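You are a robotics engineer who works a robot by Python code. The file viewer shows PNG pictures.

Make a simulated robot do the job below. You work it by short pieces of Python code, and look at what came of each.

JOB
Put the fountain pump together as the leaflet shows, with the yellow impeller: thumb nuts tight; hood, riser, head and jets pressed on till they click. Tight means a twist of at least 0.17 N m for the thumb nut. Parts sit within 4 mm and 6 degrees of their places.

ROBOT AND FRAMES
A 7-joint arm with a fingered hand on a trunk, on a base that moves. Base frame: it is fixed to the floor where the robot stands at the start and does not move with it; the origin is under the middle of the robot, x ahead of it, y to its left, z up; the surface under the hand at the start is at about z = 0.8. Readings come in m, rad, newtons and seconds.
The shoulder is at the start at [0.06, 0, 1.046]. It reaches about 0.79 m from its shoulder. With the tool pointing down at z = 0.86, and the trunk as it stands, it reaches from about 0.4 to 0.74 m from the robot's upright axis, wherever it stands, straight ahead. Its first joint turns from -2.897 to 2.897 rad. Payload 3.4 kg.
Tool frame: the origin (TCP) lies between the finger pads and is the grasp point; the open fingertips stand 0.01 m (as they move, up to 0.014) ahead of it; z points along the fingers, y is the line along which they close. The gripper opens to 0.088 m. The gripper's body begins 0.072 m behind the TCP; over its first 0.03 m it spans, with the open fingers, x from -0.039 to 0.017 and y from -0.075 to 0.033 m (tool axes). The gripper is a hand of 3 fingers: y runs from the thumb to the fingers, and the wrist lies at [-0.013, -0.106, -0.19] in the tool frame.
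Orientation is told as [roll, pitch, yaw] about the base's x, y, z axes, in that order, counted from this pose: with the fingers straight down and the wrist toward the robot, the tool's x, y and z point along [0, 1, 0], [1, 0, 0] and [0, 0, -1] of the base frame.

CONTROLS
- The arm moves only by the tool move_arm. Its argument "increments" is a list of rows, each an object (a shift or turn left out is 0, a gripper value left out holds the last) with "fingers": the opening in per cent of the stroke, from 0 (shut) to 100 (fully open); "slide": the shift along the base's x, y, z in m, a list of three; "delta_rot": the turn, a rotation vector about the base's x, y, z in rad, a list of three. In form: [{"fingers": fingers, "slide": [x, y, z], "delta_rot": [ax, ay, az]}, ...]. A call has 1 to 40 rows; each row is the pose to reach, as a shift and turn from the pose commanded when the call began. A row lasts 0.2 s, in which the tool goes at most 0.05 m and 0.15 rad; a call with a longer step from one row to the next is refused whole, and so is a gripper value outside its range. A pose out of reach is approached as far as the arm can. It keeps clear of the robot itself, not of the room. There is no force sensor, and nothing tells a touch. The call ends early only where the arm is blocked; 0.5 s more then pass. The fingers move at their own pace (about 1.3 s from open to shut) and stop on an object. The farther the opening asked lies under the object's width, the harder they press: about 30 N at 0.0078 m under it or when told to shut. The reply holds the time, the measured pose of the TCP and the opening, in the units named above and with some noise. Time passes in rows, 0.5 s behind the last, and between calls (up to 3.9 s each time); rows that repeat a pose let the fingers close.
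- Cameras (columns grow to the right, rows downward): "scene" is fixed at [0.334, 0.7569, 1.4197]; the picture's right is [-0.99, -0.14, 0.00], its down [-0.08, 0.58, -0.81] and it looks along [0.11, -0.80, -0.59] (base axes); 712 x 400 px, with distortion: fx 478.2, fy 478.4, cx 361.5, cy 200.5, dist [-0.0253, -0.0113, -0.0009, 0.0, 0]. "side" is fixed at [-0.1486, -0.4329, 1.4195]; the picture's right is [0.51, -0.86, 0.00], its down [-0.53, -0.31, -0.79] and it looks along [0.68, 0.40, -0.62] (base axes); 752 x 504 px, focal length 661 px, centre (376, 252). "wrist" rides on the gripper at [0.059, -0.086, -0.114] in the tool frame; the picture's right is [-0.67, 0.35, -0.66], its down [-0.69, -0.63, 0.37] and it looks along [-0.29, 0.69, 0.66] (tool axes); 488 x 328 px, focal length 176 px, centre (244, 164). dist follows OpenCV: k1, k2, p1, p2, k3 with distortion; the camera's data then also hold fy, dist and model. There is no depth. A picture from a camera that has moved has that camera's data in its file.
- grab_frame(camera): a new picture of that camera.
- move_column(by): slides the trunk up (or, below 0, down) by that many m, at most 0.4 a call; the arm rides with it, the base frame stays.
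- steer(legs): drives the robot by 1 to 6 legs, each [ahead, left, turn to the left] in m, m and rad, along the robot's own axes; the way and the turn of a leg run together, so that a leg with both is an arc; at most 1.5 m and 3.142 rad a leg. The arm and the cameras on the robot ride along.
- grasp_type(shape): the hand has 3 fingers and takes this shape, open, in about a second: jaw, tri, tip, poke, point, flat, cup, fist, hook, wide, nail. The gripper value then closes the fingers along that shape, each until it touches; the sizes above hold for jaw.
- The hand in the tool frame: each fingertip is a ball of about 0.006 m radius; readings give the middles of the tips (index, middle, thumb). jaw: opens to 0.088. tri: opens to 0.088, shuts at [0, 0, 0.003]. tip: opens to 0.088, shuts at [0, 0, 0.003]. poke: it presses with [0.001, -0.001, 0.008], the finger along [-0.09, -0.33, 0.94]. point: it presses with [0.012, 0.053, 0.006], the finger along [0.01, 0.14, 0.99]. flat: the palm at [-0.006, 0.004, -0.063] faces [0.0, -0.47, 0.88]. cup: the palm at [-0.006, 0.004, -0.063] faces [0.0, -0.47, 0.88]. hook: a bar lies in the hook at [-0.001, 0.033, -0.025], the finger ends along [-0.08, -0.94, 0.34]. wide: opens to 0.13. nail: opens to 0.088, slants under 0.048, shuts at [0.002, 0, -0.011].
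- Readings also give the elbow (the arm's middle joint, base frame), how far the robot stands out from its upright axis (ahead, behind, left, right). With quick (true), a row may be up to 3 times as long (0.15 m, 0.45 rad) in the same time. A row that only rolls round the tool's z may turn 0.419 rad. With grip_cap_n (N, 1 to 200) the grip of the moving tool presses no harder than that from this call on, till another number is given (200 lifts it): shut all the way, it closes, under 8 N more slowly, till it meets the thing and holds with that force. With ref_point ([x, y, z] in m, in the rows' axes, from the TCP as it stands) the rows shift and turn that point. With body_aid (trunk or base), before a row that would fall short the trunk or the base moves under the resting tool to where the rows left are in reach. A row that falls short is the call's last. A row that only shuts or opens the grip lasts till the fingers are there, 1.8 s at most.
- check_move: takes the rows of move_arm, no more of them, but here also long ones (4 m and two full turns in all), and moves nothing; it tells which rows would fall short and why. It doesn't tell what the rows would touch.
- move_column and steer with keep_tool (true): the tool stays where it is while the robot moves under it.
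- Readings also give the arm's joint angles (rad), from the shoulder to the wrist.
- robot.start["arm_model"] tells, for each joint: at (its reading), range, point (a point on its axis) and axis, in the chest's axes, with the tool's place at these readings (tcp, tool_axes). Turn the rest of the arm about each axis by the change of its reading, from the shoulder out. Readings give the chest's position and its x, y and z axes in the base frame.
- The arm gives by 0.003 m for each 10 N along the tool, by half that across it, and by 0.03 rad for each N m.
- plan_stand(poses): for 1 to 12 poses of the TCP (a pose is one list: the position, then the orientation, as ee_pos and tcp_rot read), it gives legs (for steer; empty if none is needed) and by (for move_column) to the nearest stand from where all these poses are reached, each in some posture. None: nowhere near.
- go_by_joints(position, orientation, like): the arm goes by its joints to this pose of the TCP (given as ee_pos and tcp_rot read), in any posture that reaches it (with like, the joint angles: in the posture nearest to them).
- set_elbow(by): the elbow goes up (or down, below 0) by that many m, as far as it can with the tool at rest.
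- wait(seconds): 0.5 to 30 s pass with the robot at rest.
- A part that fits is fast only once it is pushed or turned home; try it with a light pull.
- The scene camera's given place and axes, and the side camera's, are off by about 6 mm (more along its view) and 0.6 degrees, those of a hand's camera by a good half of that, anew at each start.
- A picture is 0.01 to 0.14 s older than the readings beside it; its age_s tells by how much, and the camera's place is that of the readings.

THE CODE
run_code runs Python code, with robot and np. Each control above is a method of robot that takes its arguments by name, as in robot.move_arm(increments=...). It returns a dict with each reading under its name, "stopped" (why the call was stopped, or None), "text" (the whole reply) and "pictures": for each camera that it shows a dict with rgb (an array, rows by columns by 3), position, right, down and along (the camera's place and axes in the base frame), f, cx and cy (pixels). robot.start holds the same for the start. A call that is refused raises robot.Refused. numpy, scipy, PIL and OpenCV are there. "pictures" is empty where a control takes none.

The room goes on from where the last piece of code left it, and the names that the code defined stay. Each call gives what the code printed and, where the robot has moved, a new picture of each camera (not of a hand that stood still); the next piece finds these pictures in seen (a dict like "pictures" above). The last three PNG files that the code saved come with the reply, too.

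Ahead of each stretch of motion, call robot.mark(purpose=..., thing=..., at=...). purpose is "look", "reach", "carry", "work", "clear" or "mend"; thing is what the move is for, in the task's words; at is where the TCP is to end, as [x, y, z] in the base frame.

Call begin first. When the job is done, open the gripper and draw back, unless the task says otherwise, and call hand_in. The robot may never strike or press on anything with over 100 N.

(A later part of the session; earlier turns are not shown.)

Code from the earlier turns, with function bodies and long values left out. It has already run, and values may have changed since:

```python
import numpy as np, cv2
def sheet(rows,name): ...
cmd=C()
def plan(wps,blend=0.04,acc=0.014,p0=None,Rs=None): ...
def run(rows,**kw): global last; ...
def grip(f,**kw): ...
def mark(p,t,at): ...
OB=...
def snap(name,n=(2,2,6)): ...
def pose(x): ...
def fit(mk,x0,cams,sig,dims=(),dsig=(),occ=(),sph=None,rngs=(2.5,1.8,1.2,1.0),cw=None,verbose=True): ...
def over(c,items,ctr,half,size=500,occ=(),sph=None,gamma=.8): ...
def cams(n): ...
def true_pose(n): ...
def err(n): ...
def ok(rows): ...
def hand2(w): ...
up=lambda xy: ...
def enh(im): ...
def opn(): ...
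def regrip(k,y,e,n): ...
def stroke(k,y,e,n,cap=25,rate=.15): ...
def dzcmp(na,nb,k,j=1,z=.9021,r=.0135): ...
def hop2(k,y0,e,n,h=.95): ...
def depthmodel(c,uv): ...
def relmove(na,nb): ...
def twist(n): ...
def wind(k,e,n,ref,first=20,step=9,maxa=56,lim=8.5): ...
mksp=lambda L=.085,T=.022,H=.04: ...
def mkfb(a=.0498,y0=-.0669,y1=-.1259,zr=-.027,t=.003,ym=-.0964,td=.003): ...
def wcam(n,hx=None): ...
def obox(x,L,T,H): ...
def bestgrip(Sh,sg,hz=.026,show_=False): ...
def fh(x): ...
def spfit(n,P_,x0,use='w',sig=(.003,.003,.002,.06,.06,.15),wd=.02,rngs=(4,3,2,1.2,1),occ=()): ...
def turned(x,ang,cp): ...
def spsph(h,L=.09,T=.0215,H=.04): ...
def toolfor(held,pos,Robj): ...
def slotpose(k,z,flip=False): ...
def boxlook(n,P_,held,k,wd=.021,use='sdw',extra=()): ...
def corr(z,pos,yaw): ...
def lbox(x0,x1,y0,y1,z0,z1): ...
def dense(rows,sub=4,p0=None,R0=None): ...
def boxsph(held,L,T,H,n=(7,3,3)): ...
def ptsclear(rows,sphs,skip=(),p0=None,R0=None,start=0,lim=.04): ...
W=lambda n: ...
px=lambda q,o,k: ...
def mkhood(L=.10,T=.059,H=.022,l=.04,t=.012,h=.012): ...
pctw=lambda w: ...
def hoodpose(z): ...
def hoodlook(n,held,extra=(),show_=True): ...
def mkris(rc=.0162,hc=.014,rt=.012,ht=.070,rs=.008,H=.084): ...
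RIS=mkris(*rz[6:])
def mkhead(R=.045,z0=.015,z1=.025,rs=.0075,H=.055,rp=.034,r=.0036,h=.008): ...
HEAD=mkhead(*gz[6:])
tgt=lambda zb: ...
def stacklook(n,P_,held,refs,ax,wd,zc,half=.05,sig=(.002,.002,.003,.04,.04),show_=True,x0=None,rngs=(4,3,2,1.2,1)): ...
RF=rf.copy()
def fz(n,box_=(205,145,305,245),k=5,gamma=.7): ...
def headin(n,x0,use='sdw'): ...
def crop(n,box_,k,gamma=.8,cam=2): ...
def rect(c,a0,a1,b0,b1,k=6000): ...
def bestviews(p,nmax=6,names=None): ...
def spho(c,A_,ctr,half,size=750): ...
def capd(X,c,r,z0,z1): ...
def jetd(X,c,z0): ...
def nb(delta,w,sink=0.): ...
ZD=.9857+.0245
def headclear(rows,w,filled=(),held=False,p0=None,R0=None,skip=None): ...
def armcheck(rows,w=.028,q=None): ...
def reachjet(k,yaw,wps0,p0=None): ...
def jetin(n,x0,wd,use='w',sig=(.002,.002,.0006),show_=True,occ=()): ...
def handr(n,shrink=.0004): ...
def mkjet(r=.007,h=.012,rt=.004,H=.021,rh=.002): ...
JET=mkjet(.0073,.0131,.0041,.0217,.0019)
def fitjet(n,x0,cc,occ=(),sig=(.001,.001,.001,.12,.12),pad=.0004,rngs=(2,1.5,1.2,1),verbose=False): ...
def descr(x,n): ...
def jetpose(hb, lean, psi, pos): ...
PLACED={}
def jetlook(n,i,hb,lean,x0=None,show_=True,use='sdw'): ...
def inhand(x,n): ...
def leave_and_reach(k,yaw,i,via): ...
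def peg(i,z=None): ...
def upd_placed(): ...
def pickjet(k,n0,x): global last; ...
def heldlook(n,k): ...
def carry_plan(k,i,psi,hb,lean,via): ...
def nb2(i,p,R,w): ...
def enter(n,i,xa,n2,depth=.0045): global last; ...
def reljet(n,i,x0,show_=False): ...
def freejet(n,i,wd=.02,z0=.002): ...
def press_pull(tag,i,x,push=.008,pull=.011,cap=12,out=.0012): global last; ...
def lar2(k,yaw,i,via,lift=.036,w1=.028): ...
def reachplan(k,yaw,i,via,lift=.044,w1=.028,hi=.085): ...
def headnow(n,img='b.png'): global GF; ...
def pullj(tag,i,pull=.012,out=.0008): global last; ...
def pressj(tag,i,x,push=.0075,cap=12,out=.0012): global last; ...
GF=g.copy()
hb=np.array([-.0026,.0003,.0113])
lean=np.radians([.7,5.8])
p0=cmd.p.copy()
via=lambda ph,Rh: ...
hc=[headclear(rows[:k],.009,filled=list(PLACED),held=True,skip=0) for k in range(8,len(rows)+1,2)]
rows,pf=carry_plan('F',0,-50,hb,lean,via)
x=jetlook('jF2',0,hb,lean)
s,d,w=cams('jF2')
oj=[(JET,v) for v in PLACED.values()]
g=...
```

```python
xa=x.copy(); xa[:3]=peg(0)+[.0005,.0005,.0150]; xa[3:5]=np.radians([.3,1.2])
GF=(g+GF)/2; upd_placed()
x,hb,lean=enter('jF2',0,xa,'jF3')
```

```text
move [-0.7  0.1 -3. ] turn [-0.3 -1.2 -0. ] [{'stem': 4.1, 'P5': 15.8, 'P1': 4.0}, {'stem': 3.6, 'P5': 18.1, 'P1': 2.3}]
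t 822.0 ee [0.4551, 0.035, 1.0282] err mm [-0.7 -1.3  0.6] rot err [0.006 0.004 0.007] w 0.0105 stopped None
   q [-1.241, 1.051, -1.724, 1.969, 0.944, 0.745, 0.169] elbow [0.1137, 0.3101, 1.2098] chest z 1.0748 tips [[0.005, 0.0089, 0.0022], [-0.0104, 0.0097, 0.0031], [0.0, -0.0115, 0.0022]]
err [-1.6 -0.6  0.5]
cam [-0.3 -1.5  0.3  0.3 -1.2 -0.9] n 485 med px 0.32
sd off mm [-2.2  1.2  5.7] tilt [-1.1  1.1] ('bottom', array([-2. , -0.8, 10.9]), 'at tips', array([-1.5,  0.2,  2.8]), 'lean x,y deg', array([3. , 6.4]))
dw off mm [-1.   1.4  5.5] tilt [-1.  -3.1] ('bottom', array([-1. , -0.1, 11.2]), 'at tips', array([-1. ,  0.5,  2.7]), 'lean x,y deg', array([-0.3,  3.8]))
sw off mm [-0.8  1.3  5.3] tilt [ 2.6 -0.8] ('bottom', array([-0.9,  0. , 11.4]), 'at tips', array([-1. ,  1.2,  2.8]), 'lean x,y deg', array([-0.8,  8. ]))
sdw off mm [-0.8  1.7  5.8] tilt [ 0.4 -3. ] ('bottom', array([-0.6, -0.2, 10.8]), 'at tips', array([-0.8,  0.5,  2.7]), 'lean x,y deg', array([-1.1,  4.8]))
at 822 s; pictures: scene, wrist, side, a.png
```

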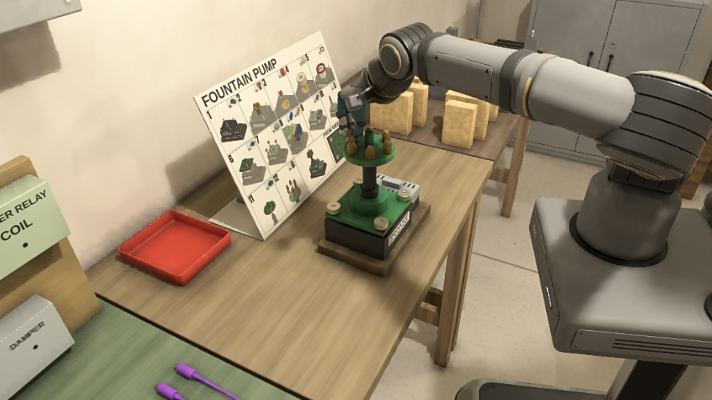

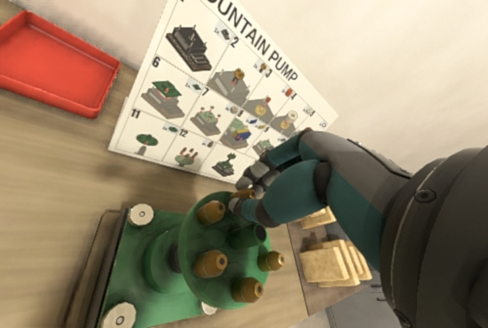

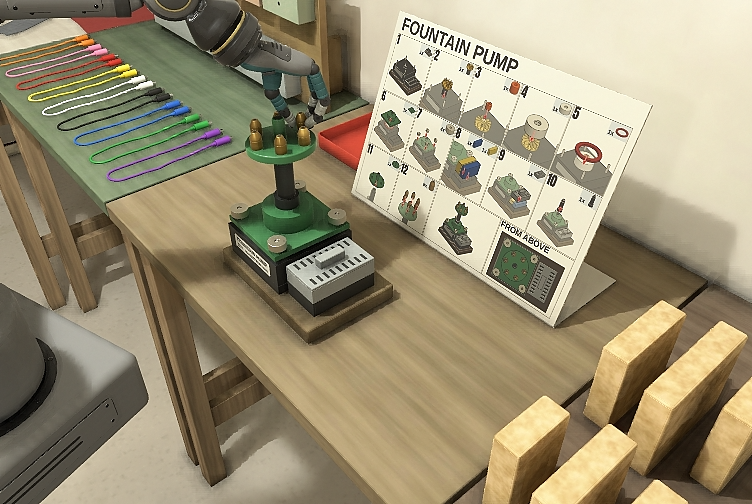

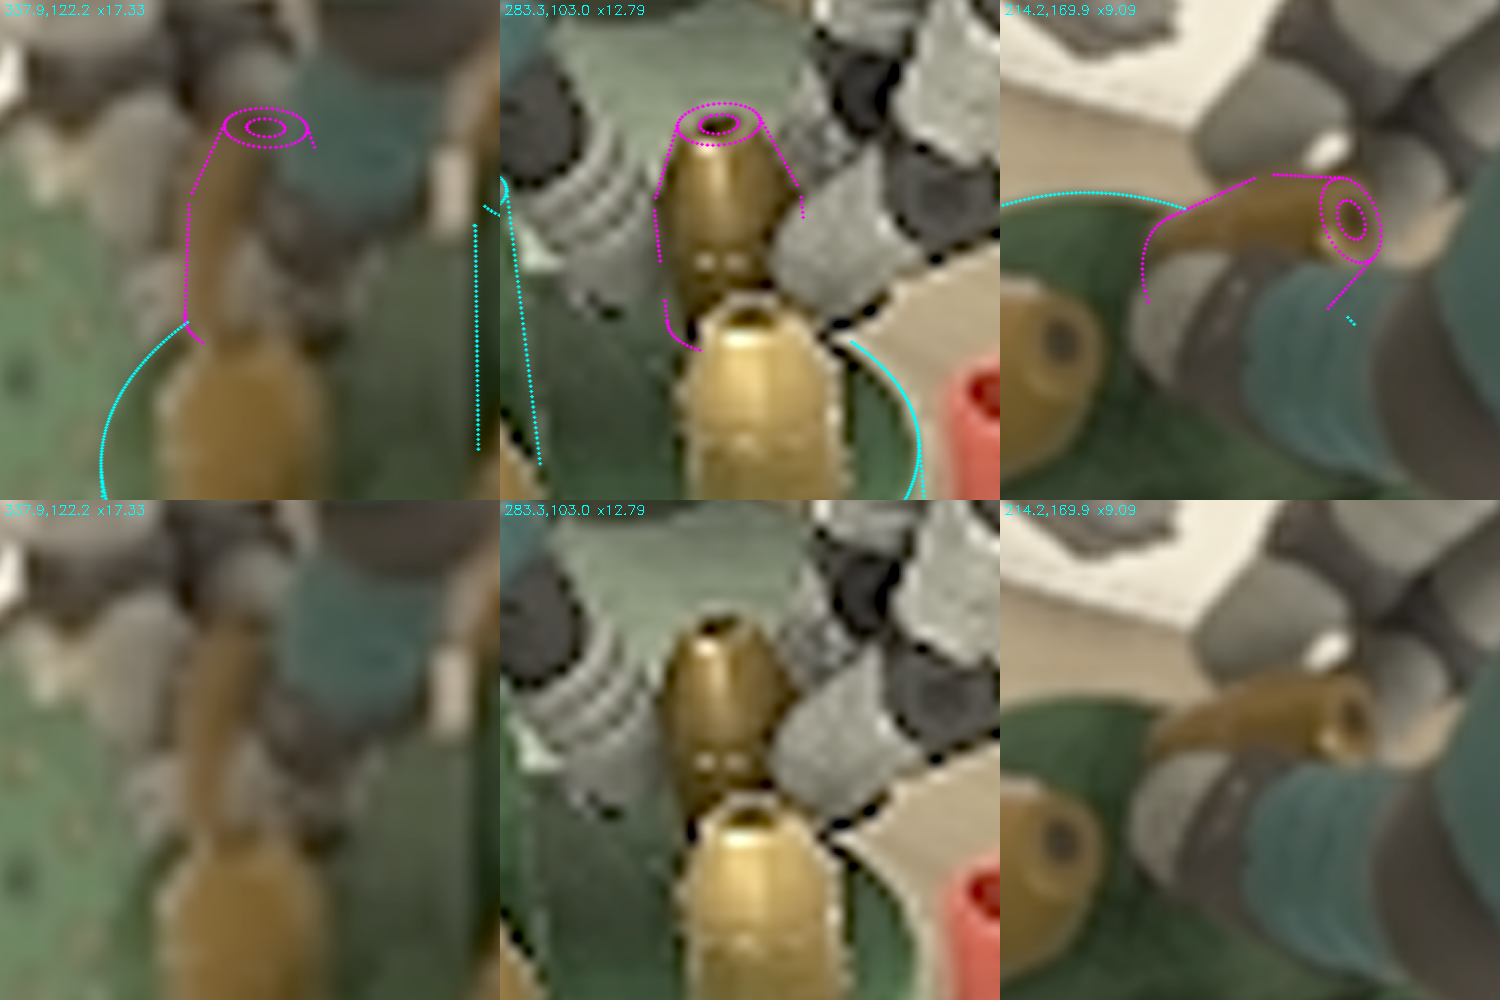

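```python
xx=x.copy(); xx[:3]=peg(0)+[-.0016,.0012,.0056]
g,xp,h1=pressj('jF4p',0,xx,push=.0075,out=.0012)
```

```text
t 823.5 ee [0.457, 0.0355, 1.0189] err mm [-0.7  0.2  4.4] rot err [ 0.003 -0.003  0.   ] w 0.0098 stopped None
   q [-1.225, 1.086, -1.703, 1.974, 0.991, 0.735, 0.159] elbow [0.1186, 0.3149, 1.2036] chest z 1.0749 tips [[0.0034, 0.0082, 0.0022], [-0.0104, 0.0097, 0.0031], [-0.0003, -0.0076, 0.0011]]
jF4p err z 4.2 head [0.7 1.1 0.9] [2.9 3.1] jet on head mm [-0.2 -0.1  0.6] in tool z 9.5
at 824 s; pictures: scene, wrist, side, a.png
```

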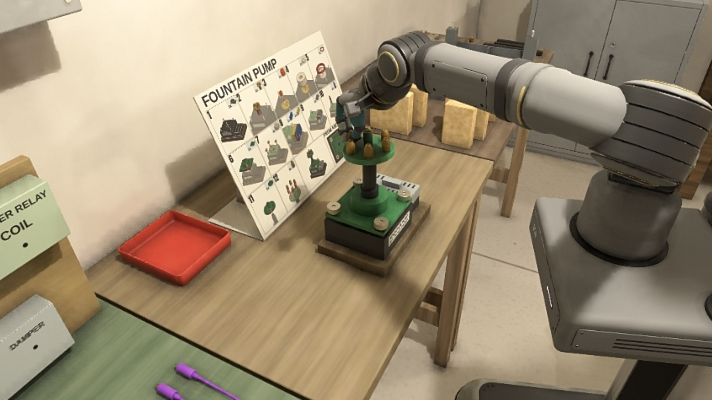

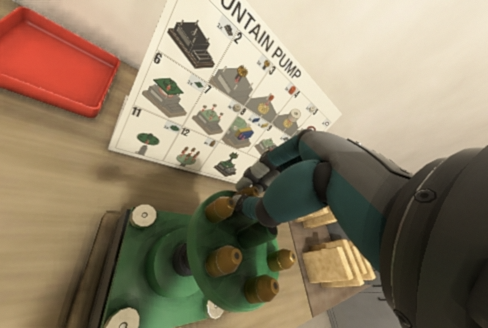

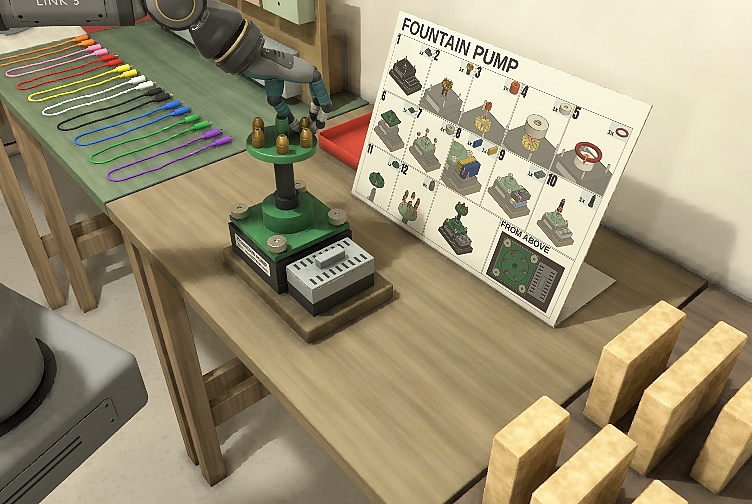

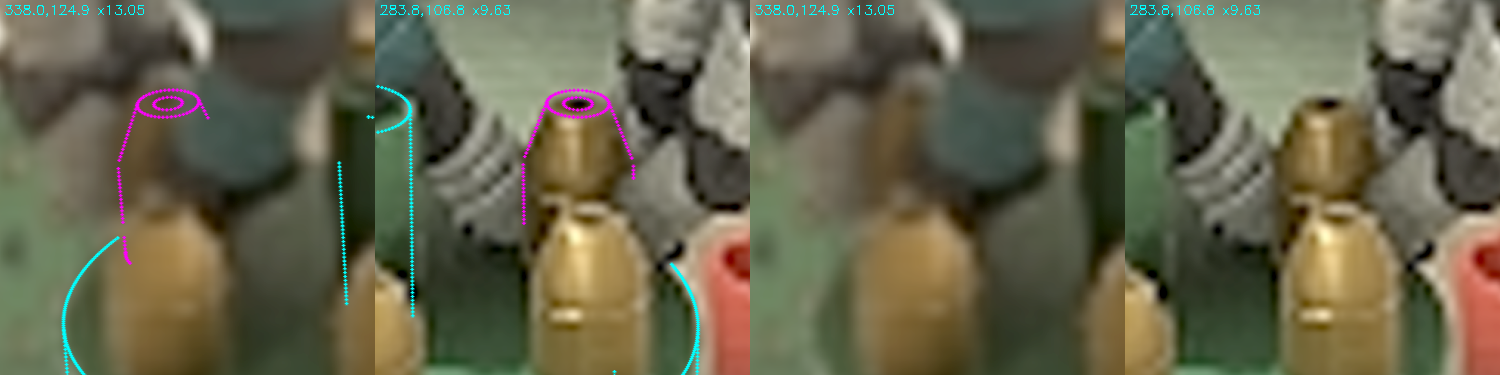

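```python
g,xp,h2=pullj('jF4u',0,pull=.0115,out=.0008)
```

```text
t 824.9 ee [0.4555, 0.0342, 1.0242] err mm [-1.1 -1.5 -1.8] rot err [ 0.001  0.003 -0.004] w 0.0072 stopped None
   q [-1.23, 1.08, -1.721, 1.967, 0.976, 0.754, 0.166] elbow [0.1144, 0.3118, 1.2041] chest z 1.0745 tips [[0.0049, 0.0059, 0.0029], [-0.0083, 0.0089, 0.003], [0.0002, -0.0092, 0.0019]]
jF4u err z -1.7 head [ 0.4 -0.1  0.7] [-0.4 -1.4] jet on head mm [0.2 1.  2. ] in tool z 10.5
at 825 s; pictures: scene, wrist, side, a.png
```

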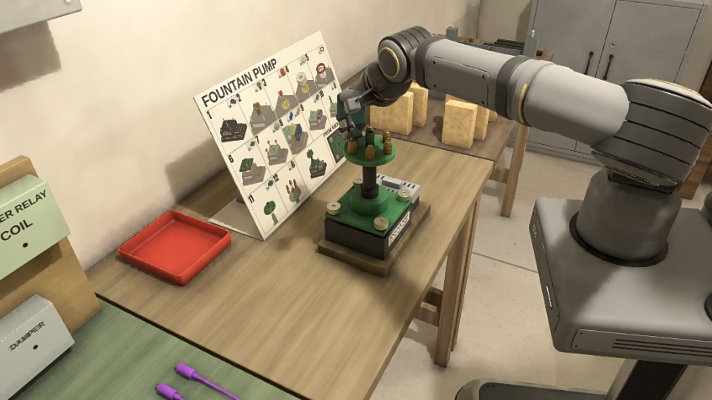

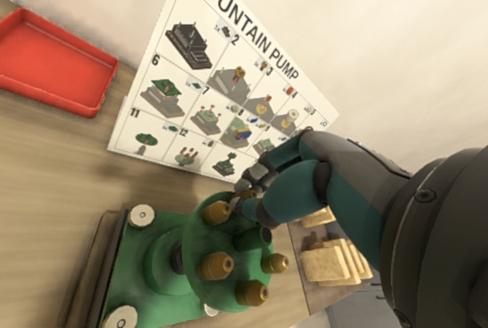

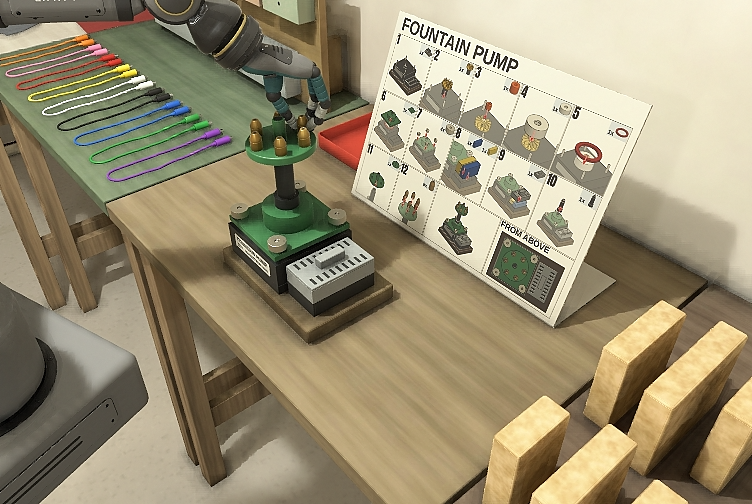

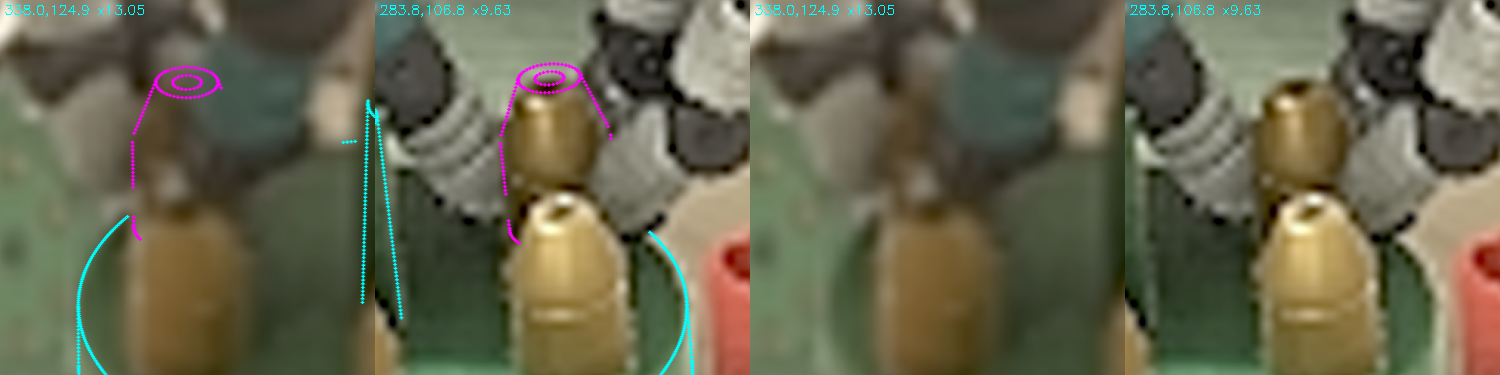

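```python
mark('clear','jet',cmd.p+[0,0,.03])
last=grip(pctw(.020))
snap('jF6',n=(6,8,4)); print((err('jF6')*1e3).round(1)); g,xf=freejet('jF6',0,z0=.001)
PLACED[0]=None; GF=g.copy(); upd_placed()
print(hand2(.015).round(4))
```

```text
t 826.2 ee [0.456, 0.0359, 1.0258] err mm [-0.6  0.2 -0.2] rot err [ 0.003  0.    -0.   ] w 0.0182 stopped None
   q [-1.229, 1.08, -1.723, 1.963, 0.974, 0.756, 0.166] elbow [0.1144, 0.3118, 1.2041] chest z 1.0746 tips [[0.0045, 0.0153, 0.003], [-0.0091, 0.0162, 0.0029], [0.0006, -0.0166, 0.0033]]
[ 0.2  0.1 -0.3]
cam [ 0.4 -0.3  0.1 -0.6 -1.6  0.6] n 481 med px 0.3
jF6 head [ 0.3 -0.1  0.7] [-0.3 -1.4] jet on head mm [-0.1  0.7  1.5] [-0.3 -2.2] ('bottom', array([-3.4, -0.8, 12.4]), 'at tips', array([-3.4,  0. ,  2.7]), 'lean x,y deg', array([0. , 5.1]))
[[ 0.005   0.0125  0.003   0.0062]
 [ 0.005   0.0179  0.0001  0.0062]
 [ 0.005   0.0233 -0.0027  0.0062]
 [ 0.005   0.0233 -0.0027  0.0066]
 [ 0.0055  0.0266 -0.0088  0.0066]
 [ 0.006   0.0299 -0.0148  0.0066]
 [ 0.0065  0.0332 -0.0209  0.0066]
 [ 0.0065  0.0332 -0.0209  0.008 ]
 [ 0.0069  0.0304 -0.0327  0.008 ]
 [ 0.0072  0.0276 -0.0444  0.008 ]
 [ 0.0076  0.0248 -0.0562  0.008 ]
 [ 0.008   0.022  -0.068   0.008 ]
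 [-0.009   0.0125  0.003   0.0062]
 [-0.009   0.0179  0.0001  0.0062]
 [-0.009   0.0233 -0.0027  0.0062]
 [-0.009   0.0233 -0.0027  0.0066]
 [-0.0099  0.0266 -0.0088  0.0066]
 [-0.0108  0.0299 -0.0148  0.0066]
 [-0.0117  0.0332 -0.0209  0.0066]
 [-0.0117  0.0332 -0.0209  0.008 ]
 [-0.0124  0.0304 -0.0327  0.008 ]
 [-0.013   0.0276 -0.0444  0.008 ]
 [-0.0137  0.0248 -0.0562  0.008 ]
 [-0.0144  0.022  -0.068   0.008 ]
 [ 0.     -0.0125  0.002   0.007 ]
 [ 0.     -0.0161 -0.004   0.007 ]
 [ 0.     -0.0196 -0.01    0.007 ]
 [ 0.     -0.0196 -0.01    0.0085]
 [ 0.     -0.0196 -0.01    0.008 ]
 [ 0.     -0.0232 -0.018   0.008 ]
 [ 0.     -0.0268 -0.026   0.008 ]
 [ 0.     -0.0304 -0.034   0.008 ]
 [ 0.     -0.034  -0.042   0.008 ]
 [ 0.     -0.032  -0.054   0.013 ]
 [ 0.     -0.03   -0.0645  0.013 ]
 [ 0.     -0.028  -0.075   0.013 ]
 [-0.008   0.012  -0.075   0.024 ]
 [-0.0097 -0.0053 -0.0833  0.024 ]
 [-0.0113 -0.0227 -0.0917  0.024 ]
 [-0.013  -0.04   -0.1     0.024 ]
 [-0.013  -0.05   -0.115   0.039 ]
 [-0.013  -0.0687 -0.14    0.039 ]
 [-0.013  -0.0873 -0.165   0.039 ]
 [-0.013  -0.106  -0.19    0.039 ]
 [ 0.02   -0.075  -0.13    0.012 ]
 [ 0.041  -0.0835 -0.125   0.012 ]
 [ 0.062  -0.092  -0.12    0.012 ]
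 [ 0.064  -0.092  -0.12    0.021 ]]
at 826 s; pictures: scene, wrist, side, a.png
```

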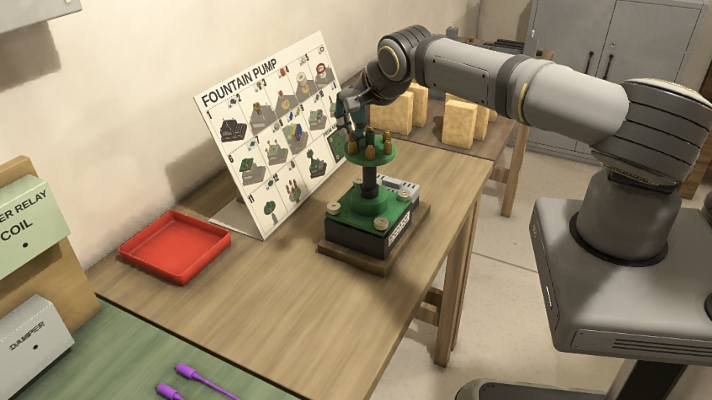

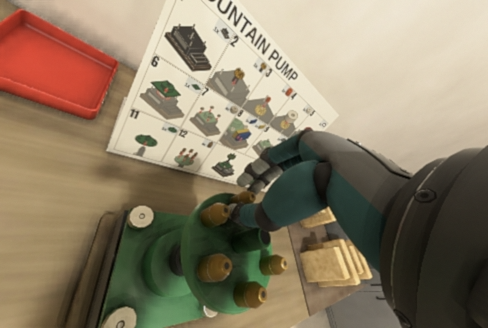

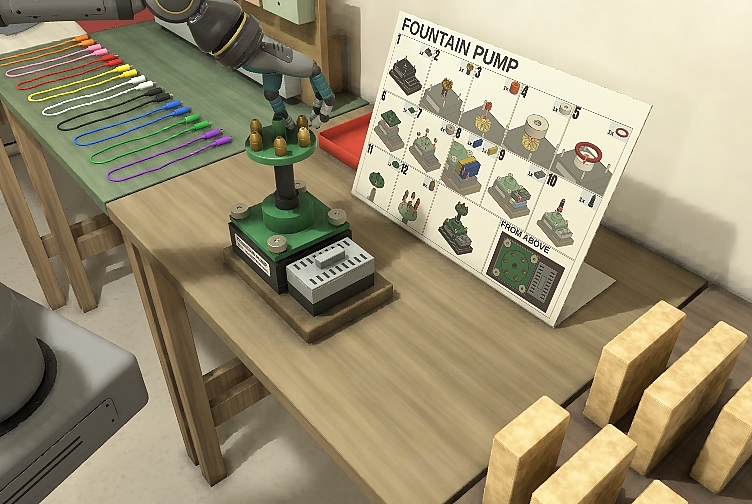

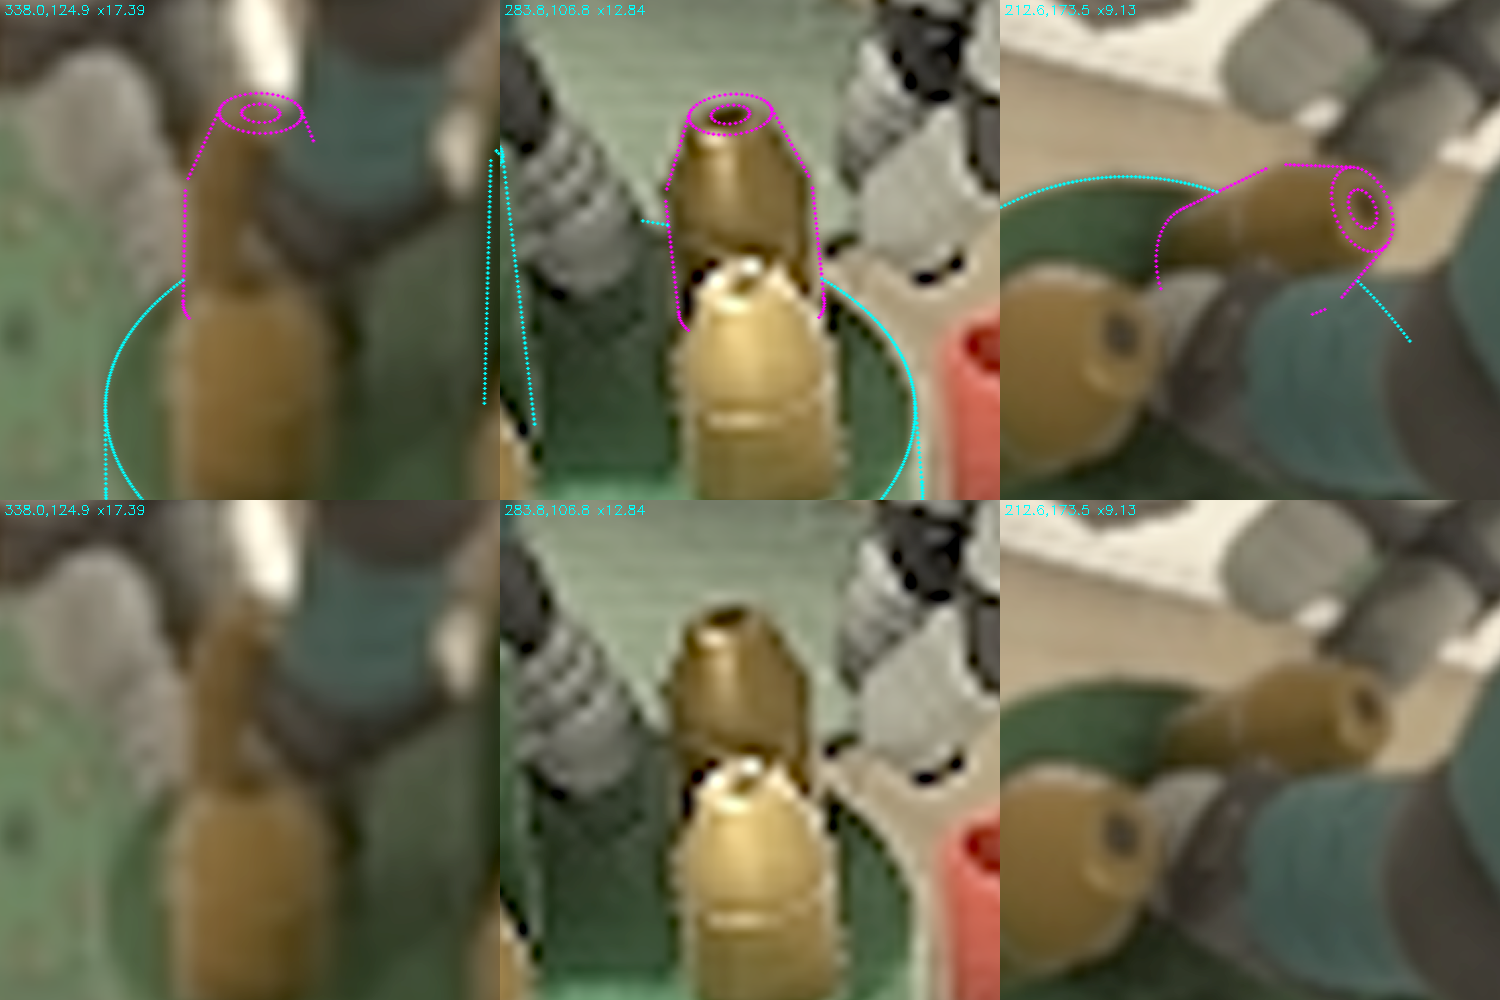

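```python
p_,R_=pose(GF); top=p_+R_@[0,0,.0245+.030]; print(top)
def jclear(p,R,w):
    H=hand2(w); X=np.c_[p+H[:,:3]@R.T,H[:,3]]
    return round(min(jetd(X,peg(j,ZD+.015)[:2],peg(j)[2]+.001).min() for j in range(6))*1e3,1)
for psi in (-56,-51,-46):
    for dz in (-.002,-.004,-.006):
        pt,Rt=jetpose(np.array([-.0024,0,0]),np.radians([0,3]),psi,top+[0,0,dz])
        print(psi,dz,[jclear(pt,Rt,w_) for w_ in (.009,.021,.026)])
```

```text
[0.422  0.0456 1.0409]
-56 -0.002 [np.float64(5.8), np.float64(4.8), np.float64(4.0)]
-56 -0.004 [np.float64(4.6), np.float64(3.2), np.float64(2.8)]
-56 -0.006 [np.float64(3.5), np.float64(1.7), np.float64(1.4)]
-51 -0.002 [np.float64(5.7), np.float64(4.8), np.float64(4.0)]
-51 -0.004 [np.float64(4.5), np.float64(3.2), np.float64(2.9)]
-51 -0.006 [np.float64(3.6), np.float64(1.9), np.float64(1.7)]
-46 -0.002 [np.float64(5.2), np.float64(4.0), np.float64(3.3)]
-46 -0.004 [np.float64(4.0), np.float64(2.3), np.float64(2.1)]
-46 -0.006 [np.float64(3.0), np.float64(0.8), np.float64(0.4)]
at 826 s; pictures: none, as the robot has not moved
```

```python
pt,Rt=jetpose(np.array([-.0024,0,0]),np.radians([0,3]),-52,top+[0,0,-.003])
pr=cmd.p.copy()
rows=plan([dict(p=pr+[0,0,.035],b=.01,v=.018),dict(p=pt+[0,0,.023],R=Rt,b=.01,f=pctw(.026),v=.02),dict(p=pt,R=Rt,v=.01)])
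print(np.array([r[0] for r in rows]).round(4),[r[2] for r in rows])
print(headclear(rows,.021,filled=[1,2,3,4,5],skip=0),headclear(rows[2:],.026,filled=list(PLACED),p0=rows[1][0],R0=rows[1][1]))
print(ok(rows))
```

```text
[[0.4566 0.0357 1.037 ]
 [0.4565 0.0357 1.0531]
 [0.4443 0.04   1.061 ]
 [0.4294 0.0452 1.0604]
 [0.4241 0.0471 1.0533]
 [0.4239 0.0471 1.0444]
 [0.4239 0.0471 1.0379]] [None, None, 20.0, 20.0, None, None, None]
(0.002, 'stem', 6) (0.0045, 'stem', 4)
True
at 826 s; pictures: scene, wrist, side
```

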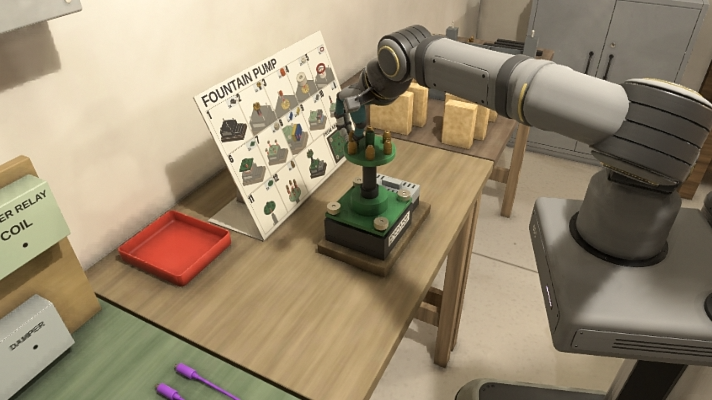

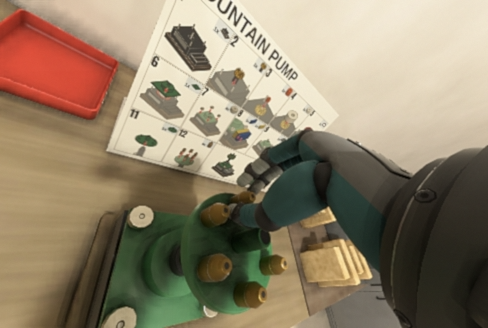

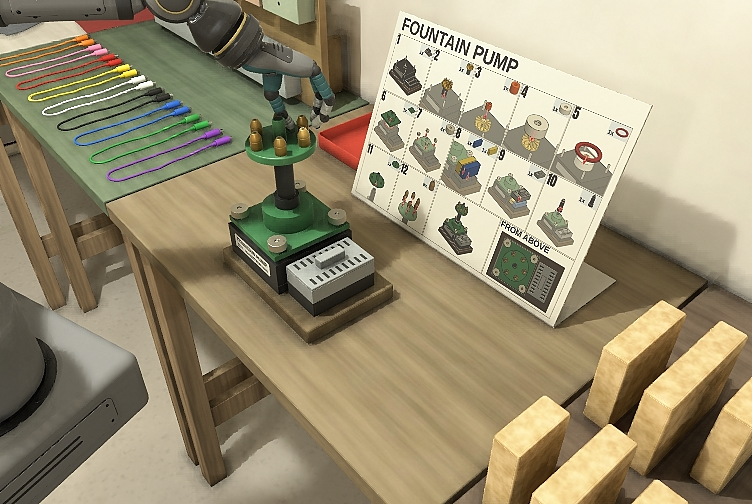

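```python
rows=plan([dict(p=pr+[0,0,.038],b=.009,v=.014),dict(p=pt+[0,0,.026],R=Rt,b=.009,f=pctw(.026),v=.016),dict(p=pt,R=Rt,v=.009)])
mark('reach','head',pt)
last=run(rows)
def headlook(n,img='a.png'):
    s,d,w=snap(n,n=(5,6,3)); oj=[(JET,v) for v in PLACED.values()]; sph=handr(n,-.001)
    g=fit(HEAD,GF,[s,d],[.002,.002,.002,.03,.03,.01],occ=oj,sph=sph,rngs=(3,2.5,1.5,1.2,1),verbose=False)
    r_=fit(RIS,RF,[s,d],[.001,.001,.001,.02,.02],occ=oj+[(HEAD,g)],sph=sph,rngs=(2.5,1.5,1.2,1),verbose=False)
    p_,R_=pose(g); tp=p_+R_@[0,0,.0545]; p,R=true_pose(n)
    print(n,'err',(err(n)*1e3).round(1),'head',((g[:3]-[.4230,.0454,.9858])*1e3).round(1),np.degrees(g[3:6]).round(1),'riser',((r_[:3]-RF[:3])*1e3).round(1),np.degrees(r_[3:5]).round(1),'stem top in tool',((tp-p)@R*1e3).round(1))
    sheet([[over(c,[(HEAD,g),(RIS,r_)],[.423,.0454,1.015],.06,size=500,gamma=.7,sph=handr(n,-.0004),occ=oj) for c in (s,d,w)]],img)
    return g,tp
g,tp=headlook('hd0')
```

```text
t 828.3 ee [0.4246, 0.0457, 1.0384] err mm [ 0.7 -1.4  0.5] rot err [-0.002 -0.     0.005] w 0.024 stopped None
   q [-1.321, 1.07, -1.817, 2.012, 0.887, 0.867, 0.199] elbow [0.0965, 0.3185, 1.2093] chest z 1.0746 tips [[0.0048, 0.0171, 0.0019], [-0.0084, 0.0188, 0.0033], [0.0005, -0.019, 0.0043]]
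hd0 err [-0.7 -0.4  0.2] head [0.1 0.1 0.7] [ -0.1  -1.2 -21.9] riser [ 0.1 -0.1 -0.2] [-0.4  0.2] stem top in tool [-1.6  0.3 -2.8]
at 828 s; pictures: scene, wrist, side, a.png
```

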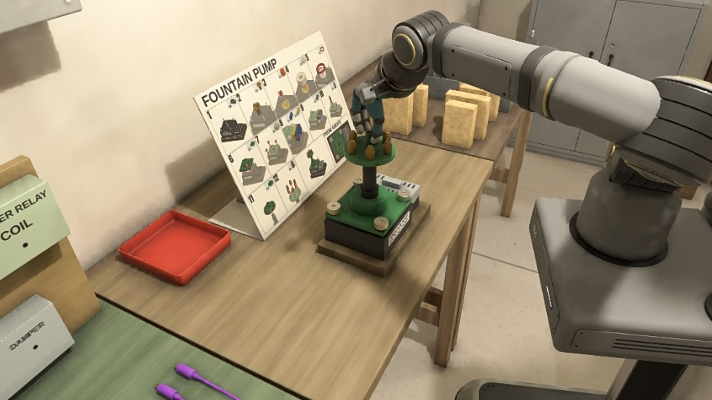

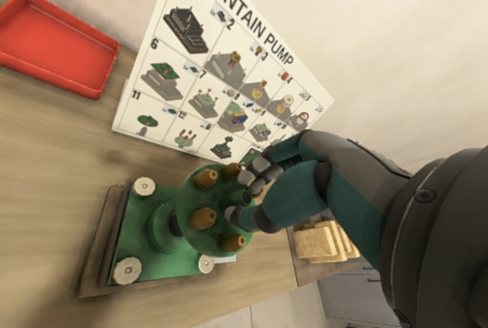

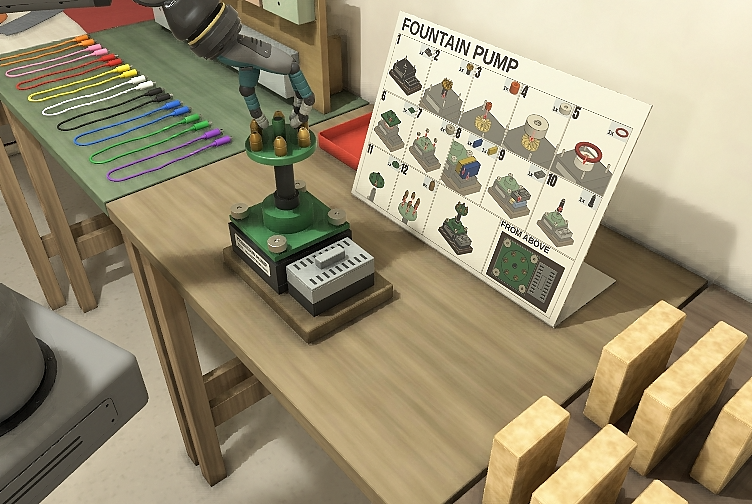

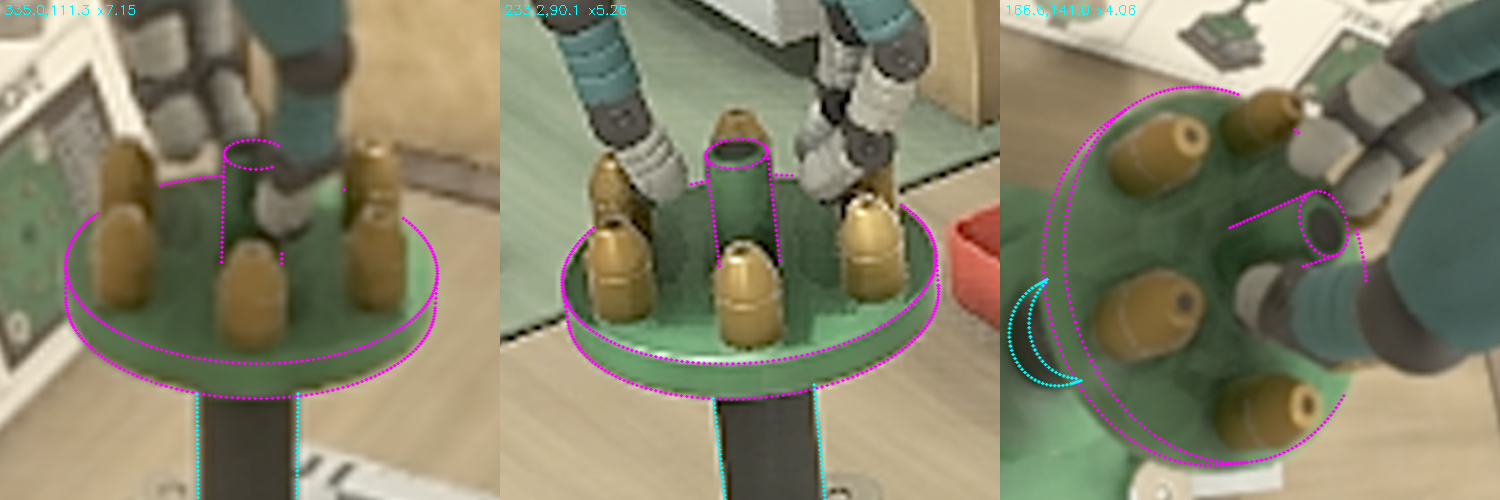

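```python
mark('work','head',cmd.p+[0,0,-.001])
last=grip(0,grip_cap_n=14)
pc=cmd.p.copy()
last=run([(pc+np.array([.0008,0,-.007])*f_,cmd.R,None) for f_ in (.4,.8,1)])
g,tp=headlook('hd1')
```

```text
t 829.7 ee [0.4239, 0.047, 1.0384] err mm [-0.  -0.1  0.5] rot err [-0.002 -0.     0.005] w 0.0077 stopped None
   q [-1.323, 1.07, -1.815, 2.014, 0.888, 0.866, 0.201] elbow [0.0957, 0.3203, 1.2079] chest z 1.0746 tips [[0.0062, 0.0061, 0.003], [-0.0104, 0.0092, 0.0029], [-0.0001, -0.0109, 0.002]]
t 830.5 ee [0.4241, 0.0458, 1.0363] err mm [-0.6 -1.3  5.4] rot err [-0.006 -0.005  0.007] w 0.0083 stopped None
   q [-1.321, 1.072, -1.808, 2.016, 0.892, 0.857, 0.204] elbow [0.0974, 0.3202, 1.2071] chest z 1.0761 tips [[0.0062, 0.0061, 0.003], [-0.0088, 0.01, 0.0029], [0.0007, -0.0118, 0.0014]]
hd1 err [-0.3  0.   6. ] head [1.3 1.6 0.7] [  1.3  -1.2 -21.9] riser [-0.  -0.  -0.3] [-0.2  0.4] stem top in tool [-1.8  0.5 -4. ]
at 831 s; pictures: scene, wrist, side, a.png
```

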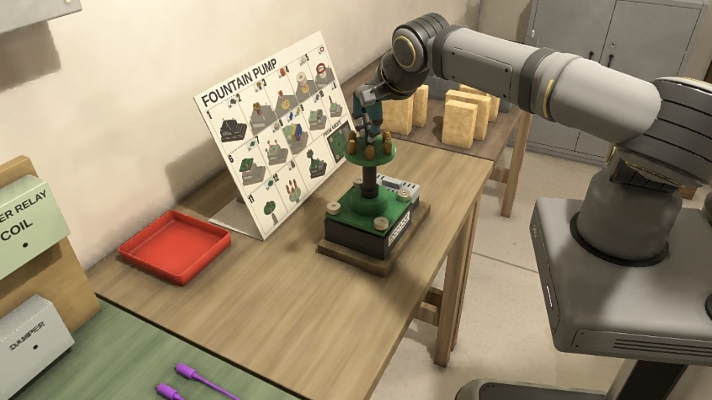

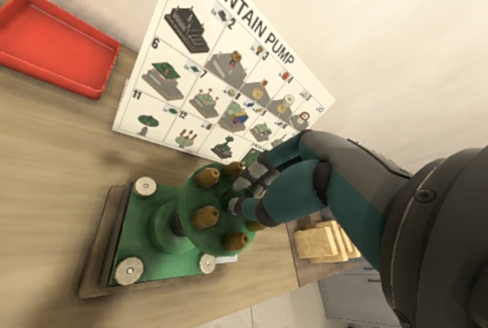

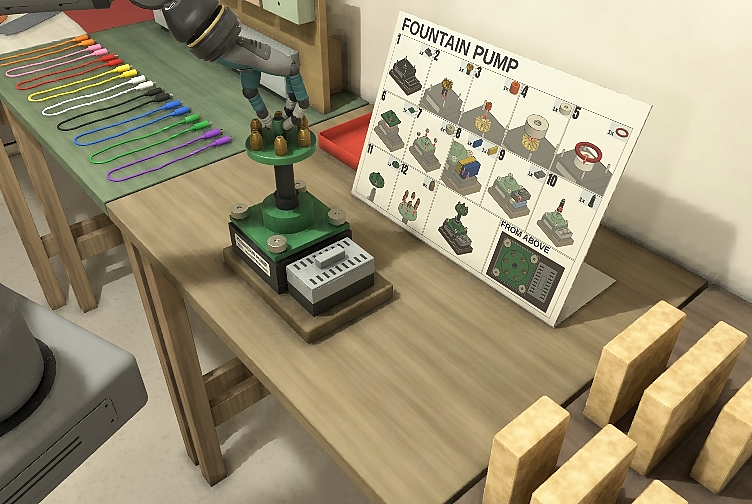

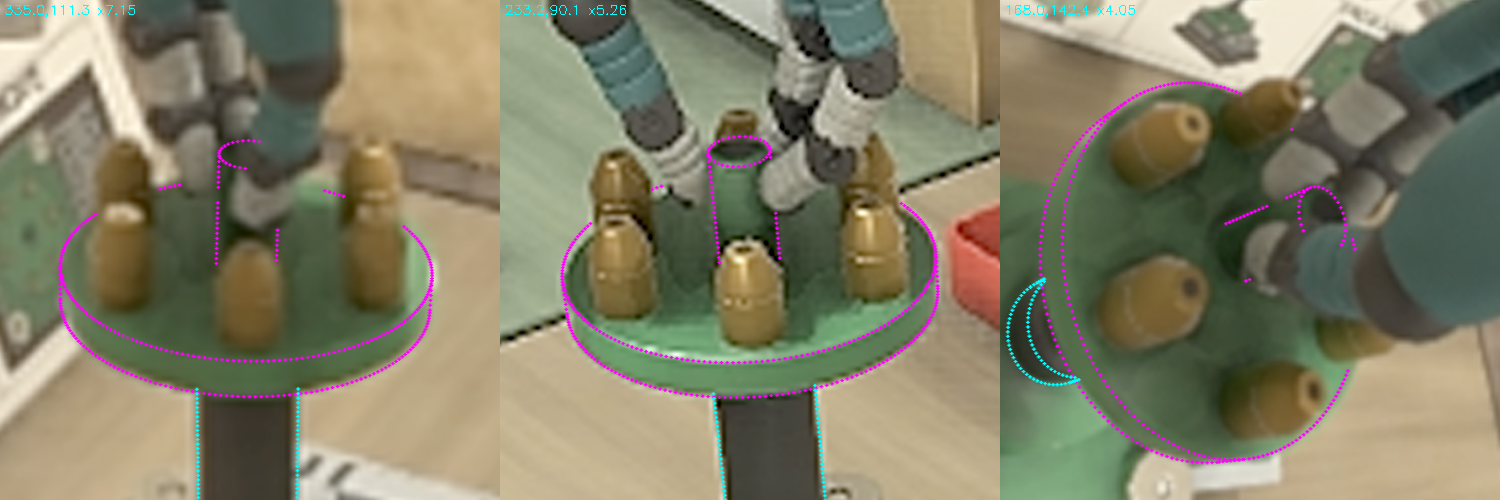

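```python
p1=cmd.p.copy()
last=run([(p1+np.array([0,0,.0100])*f_,cmd.R,None) for f_ in (.4,.8,1)])
g,tp=headlook('hd2')
```

```text
t 831.3 ee [0.425, 0.0466, 1.0381] err mm [ 0.3 -0.5 -2.8] rot err [-0.003  0.001  0.005] w 0.0078 stopped None
   q [-1.318, 1.068, -1.812, 2.007, 0.883, 0.869, 0.204] elbow [0.0951, 0.3215, 1.2081] chest z 1.0751 tips [[0.0062, 0.0061, 0.003], [-0.0088, 0.01, 0.0029], [0.0007, -0.0118, 0.0014]]
hd2 err [ 0.2 -0.6 -3. ] head [0.7 1.4 0.5] [  1.3  -0.1 -21.9] riser [ 0.1 -0.  -0.2] [-0.2  0.3] stem top in tool [-1.7  0.2 -2.9]
at 831 s; pictures: scene, wrist, side, a.png
```

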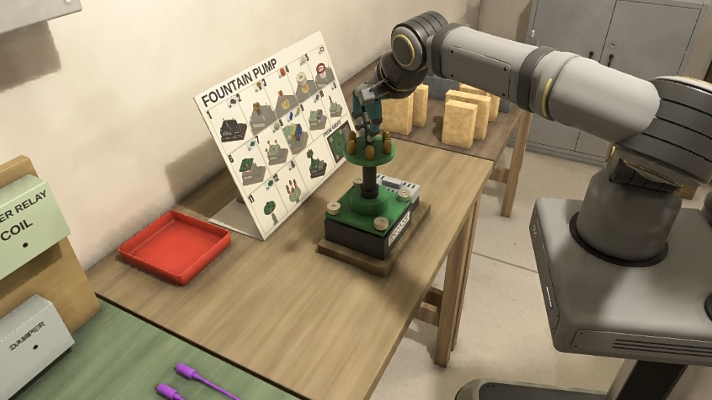

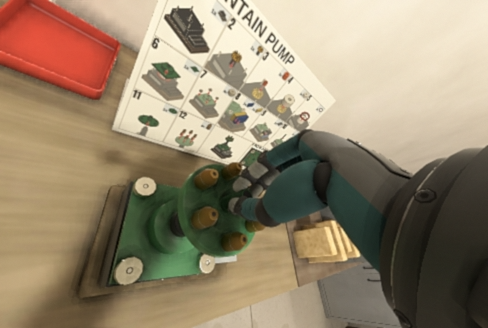

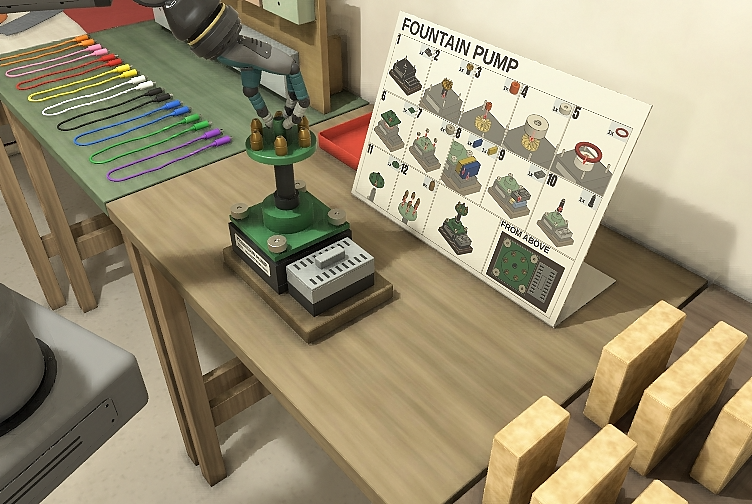

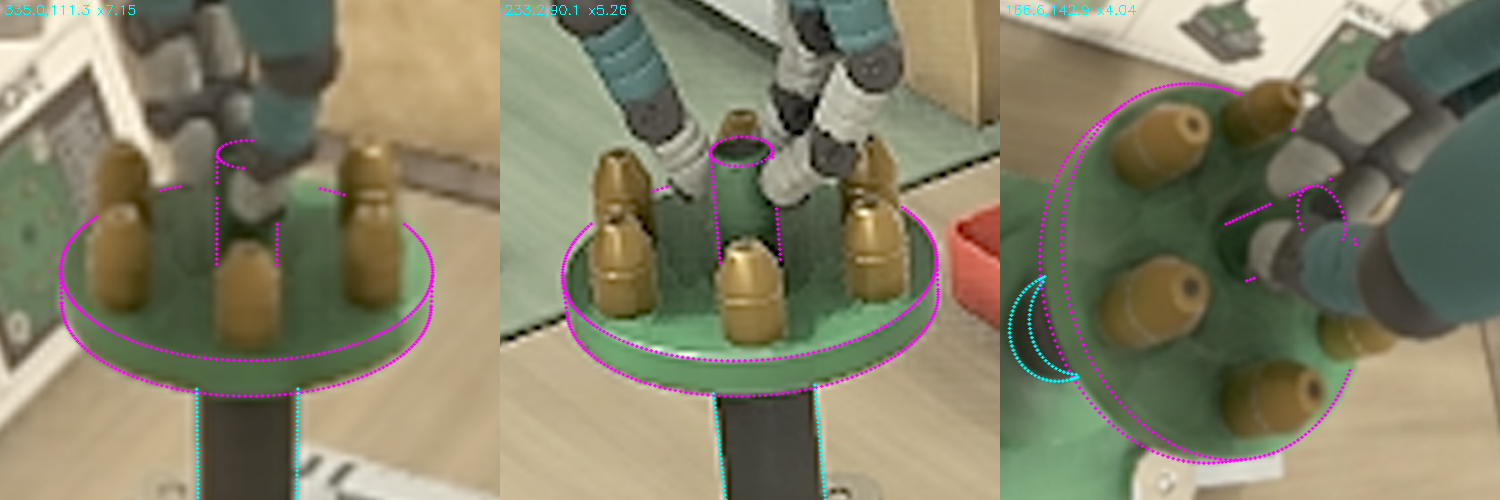

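```python
pr=cmd.p+[0,0,-.0015]; pe=np.array([.345,.135,1.15])
rows=[(pr,cmd.R,pctw(.025))]
r2=plan([dict(p=pr+[0,0,.05],b=.02,v=.025),dict(p=pe,f=60)],p0=pr)
print(headclear(r2,.025,filled=list(PLACED),p0=pr),armcheck(r2),ptsclear(r2,hand2(.07),skip=('head','riser'),lim=.05),[r[2] for r in r2],np.array([r[0] for r in r2]).round(3))
assert ok(rows+r2)
mark('clear','head',pe)
last=grip(pctw(.025))
last=run(r2)
snap('fin',n=(6,6,3)); GF=g.copy(); upd_placed(); headnow('fin','a.png')
```

```text
(0.0035, 'stem', 0) (array([-1.66,  1.18, -2.23,  1.95,  0.68,  1.3 ,  0.33]), 'minj6', np.float64(0.91), {}) {} [None, None, 60, 60, 60, 60, 60, 60] [[0.425 0.047 1.052]
 [0.425 0.047 1.074]
 [0.416 0.057 1.095]
 [0.395 0.08  1.112]
 [0.374 0.103 1.128]
 [0.359 0.119 1.139]
 [0.349 0.13  1.147]
 [0.345 0.135 1.15 ]]
t 832.6 ee [0.4239, 0.0465, 1.0412] err mm [-0.8 -0.6  0.3] rot err [-0.002 -0.     0.006] w 0.0246 stopped None
   q [-1.321, 1.066, -1.819, 2.005, 0.881, 0.871, 0.204] elbow [0.0986, 0.3172, 1.2091] chest z 1.0754 tips [[0.0048, 0.0181, 0.0023], [-0.0093, 0.0181, 0.0035], [-0.0003, -0.0195, 0.0029]]
t 835.0 ee [0.346, 0.1336, 1.1497] err mm [ 1.  -1.4 -0.3] rot err [-0.002 -0.     0.006] w 0.0787 stopped None
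   q [-1.66, 1.175, -2.232, 1.955, 0.684, 1.295, 0.319] elbow [0.0144, 0.341, 1.1948] chest z 1.0755 tips [[0.0056, 0.0444, 0.0028], [-0.0091, 0.0455, 0.0051], [-0.0007, -0.0457, 0.0031]]
head [ 0.6 -0.2  0.4] [ -0.1   0.  -21.9]
2 [-0.1 -0.1  1.1] [-0.2  0.3]
3 [0.1 0.1 1.4] [0.3 0.4]
1 [-0.3  0.1  1.1] [-1. -0.]
4 [0.  0.5 0.9] [-0.4  1.3]
5 [-0.3  0.8  0.8] [-1.1 -0. ]
0 [-0.4  0.6  0.7] [-0.7 -0.4]
at 835 s; pictures: scene, wrist, side, a.png
```

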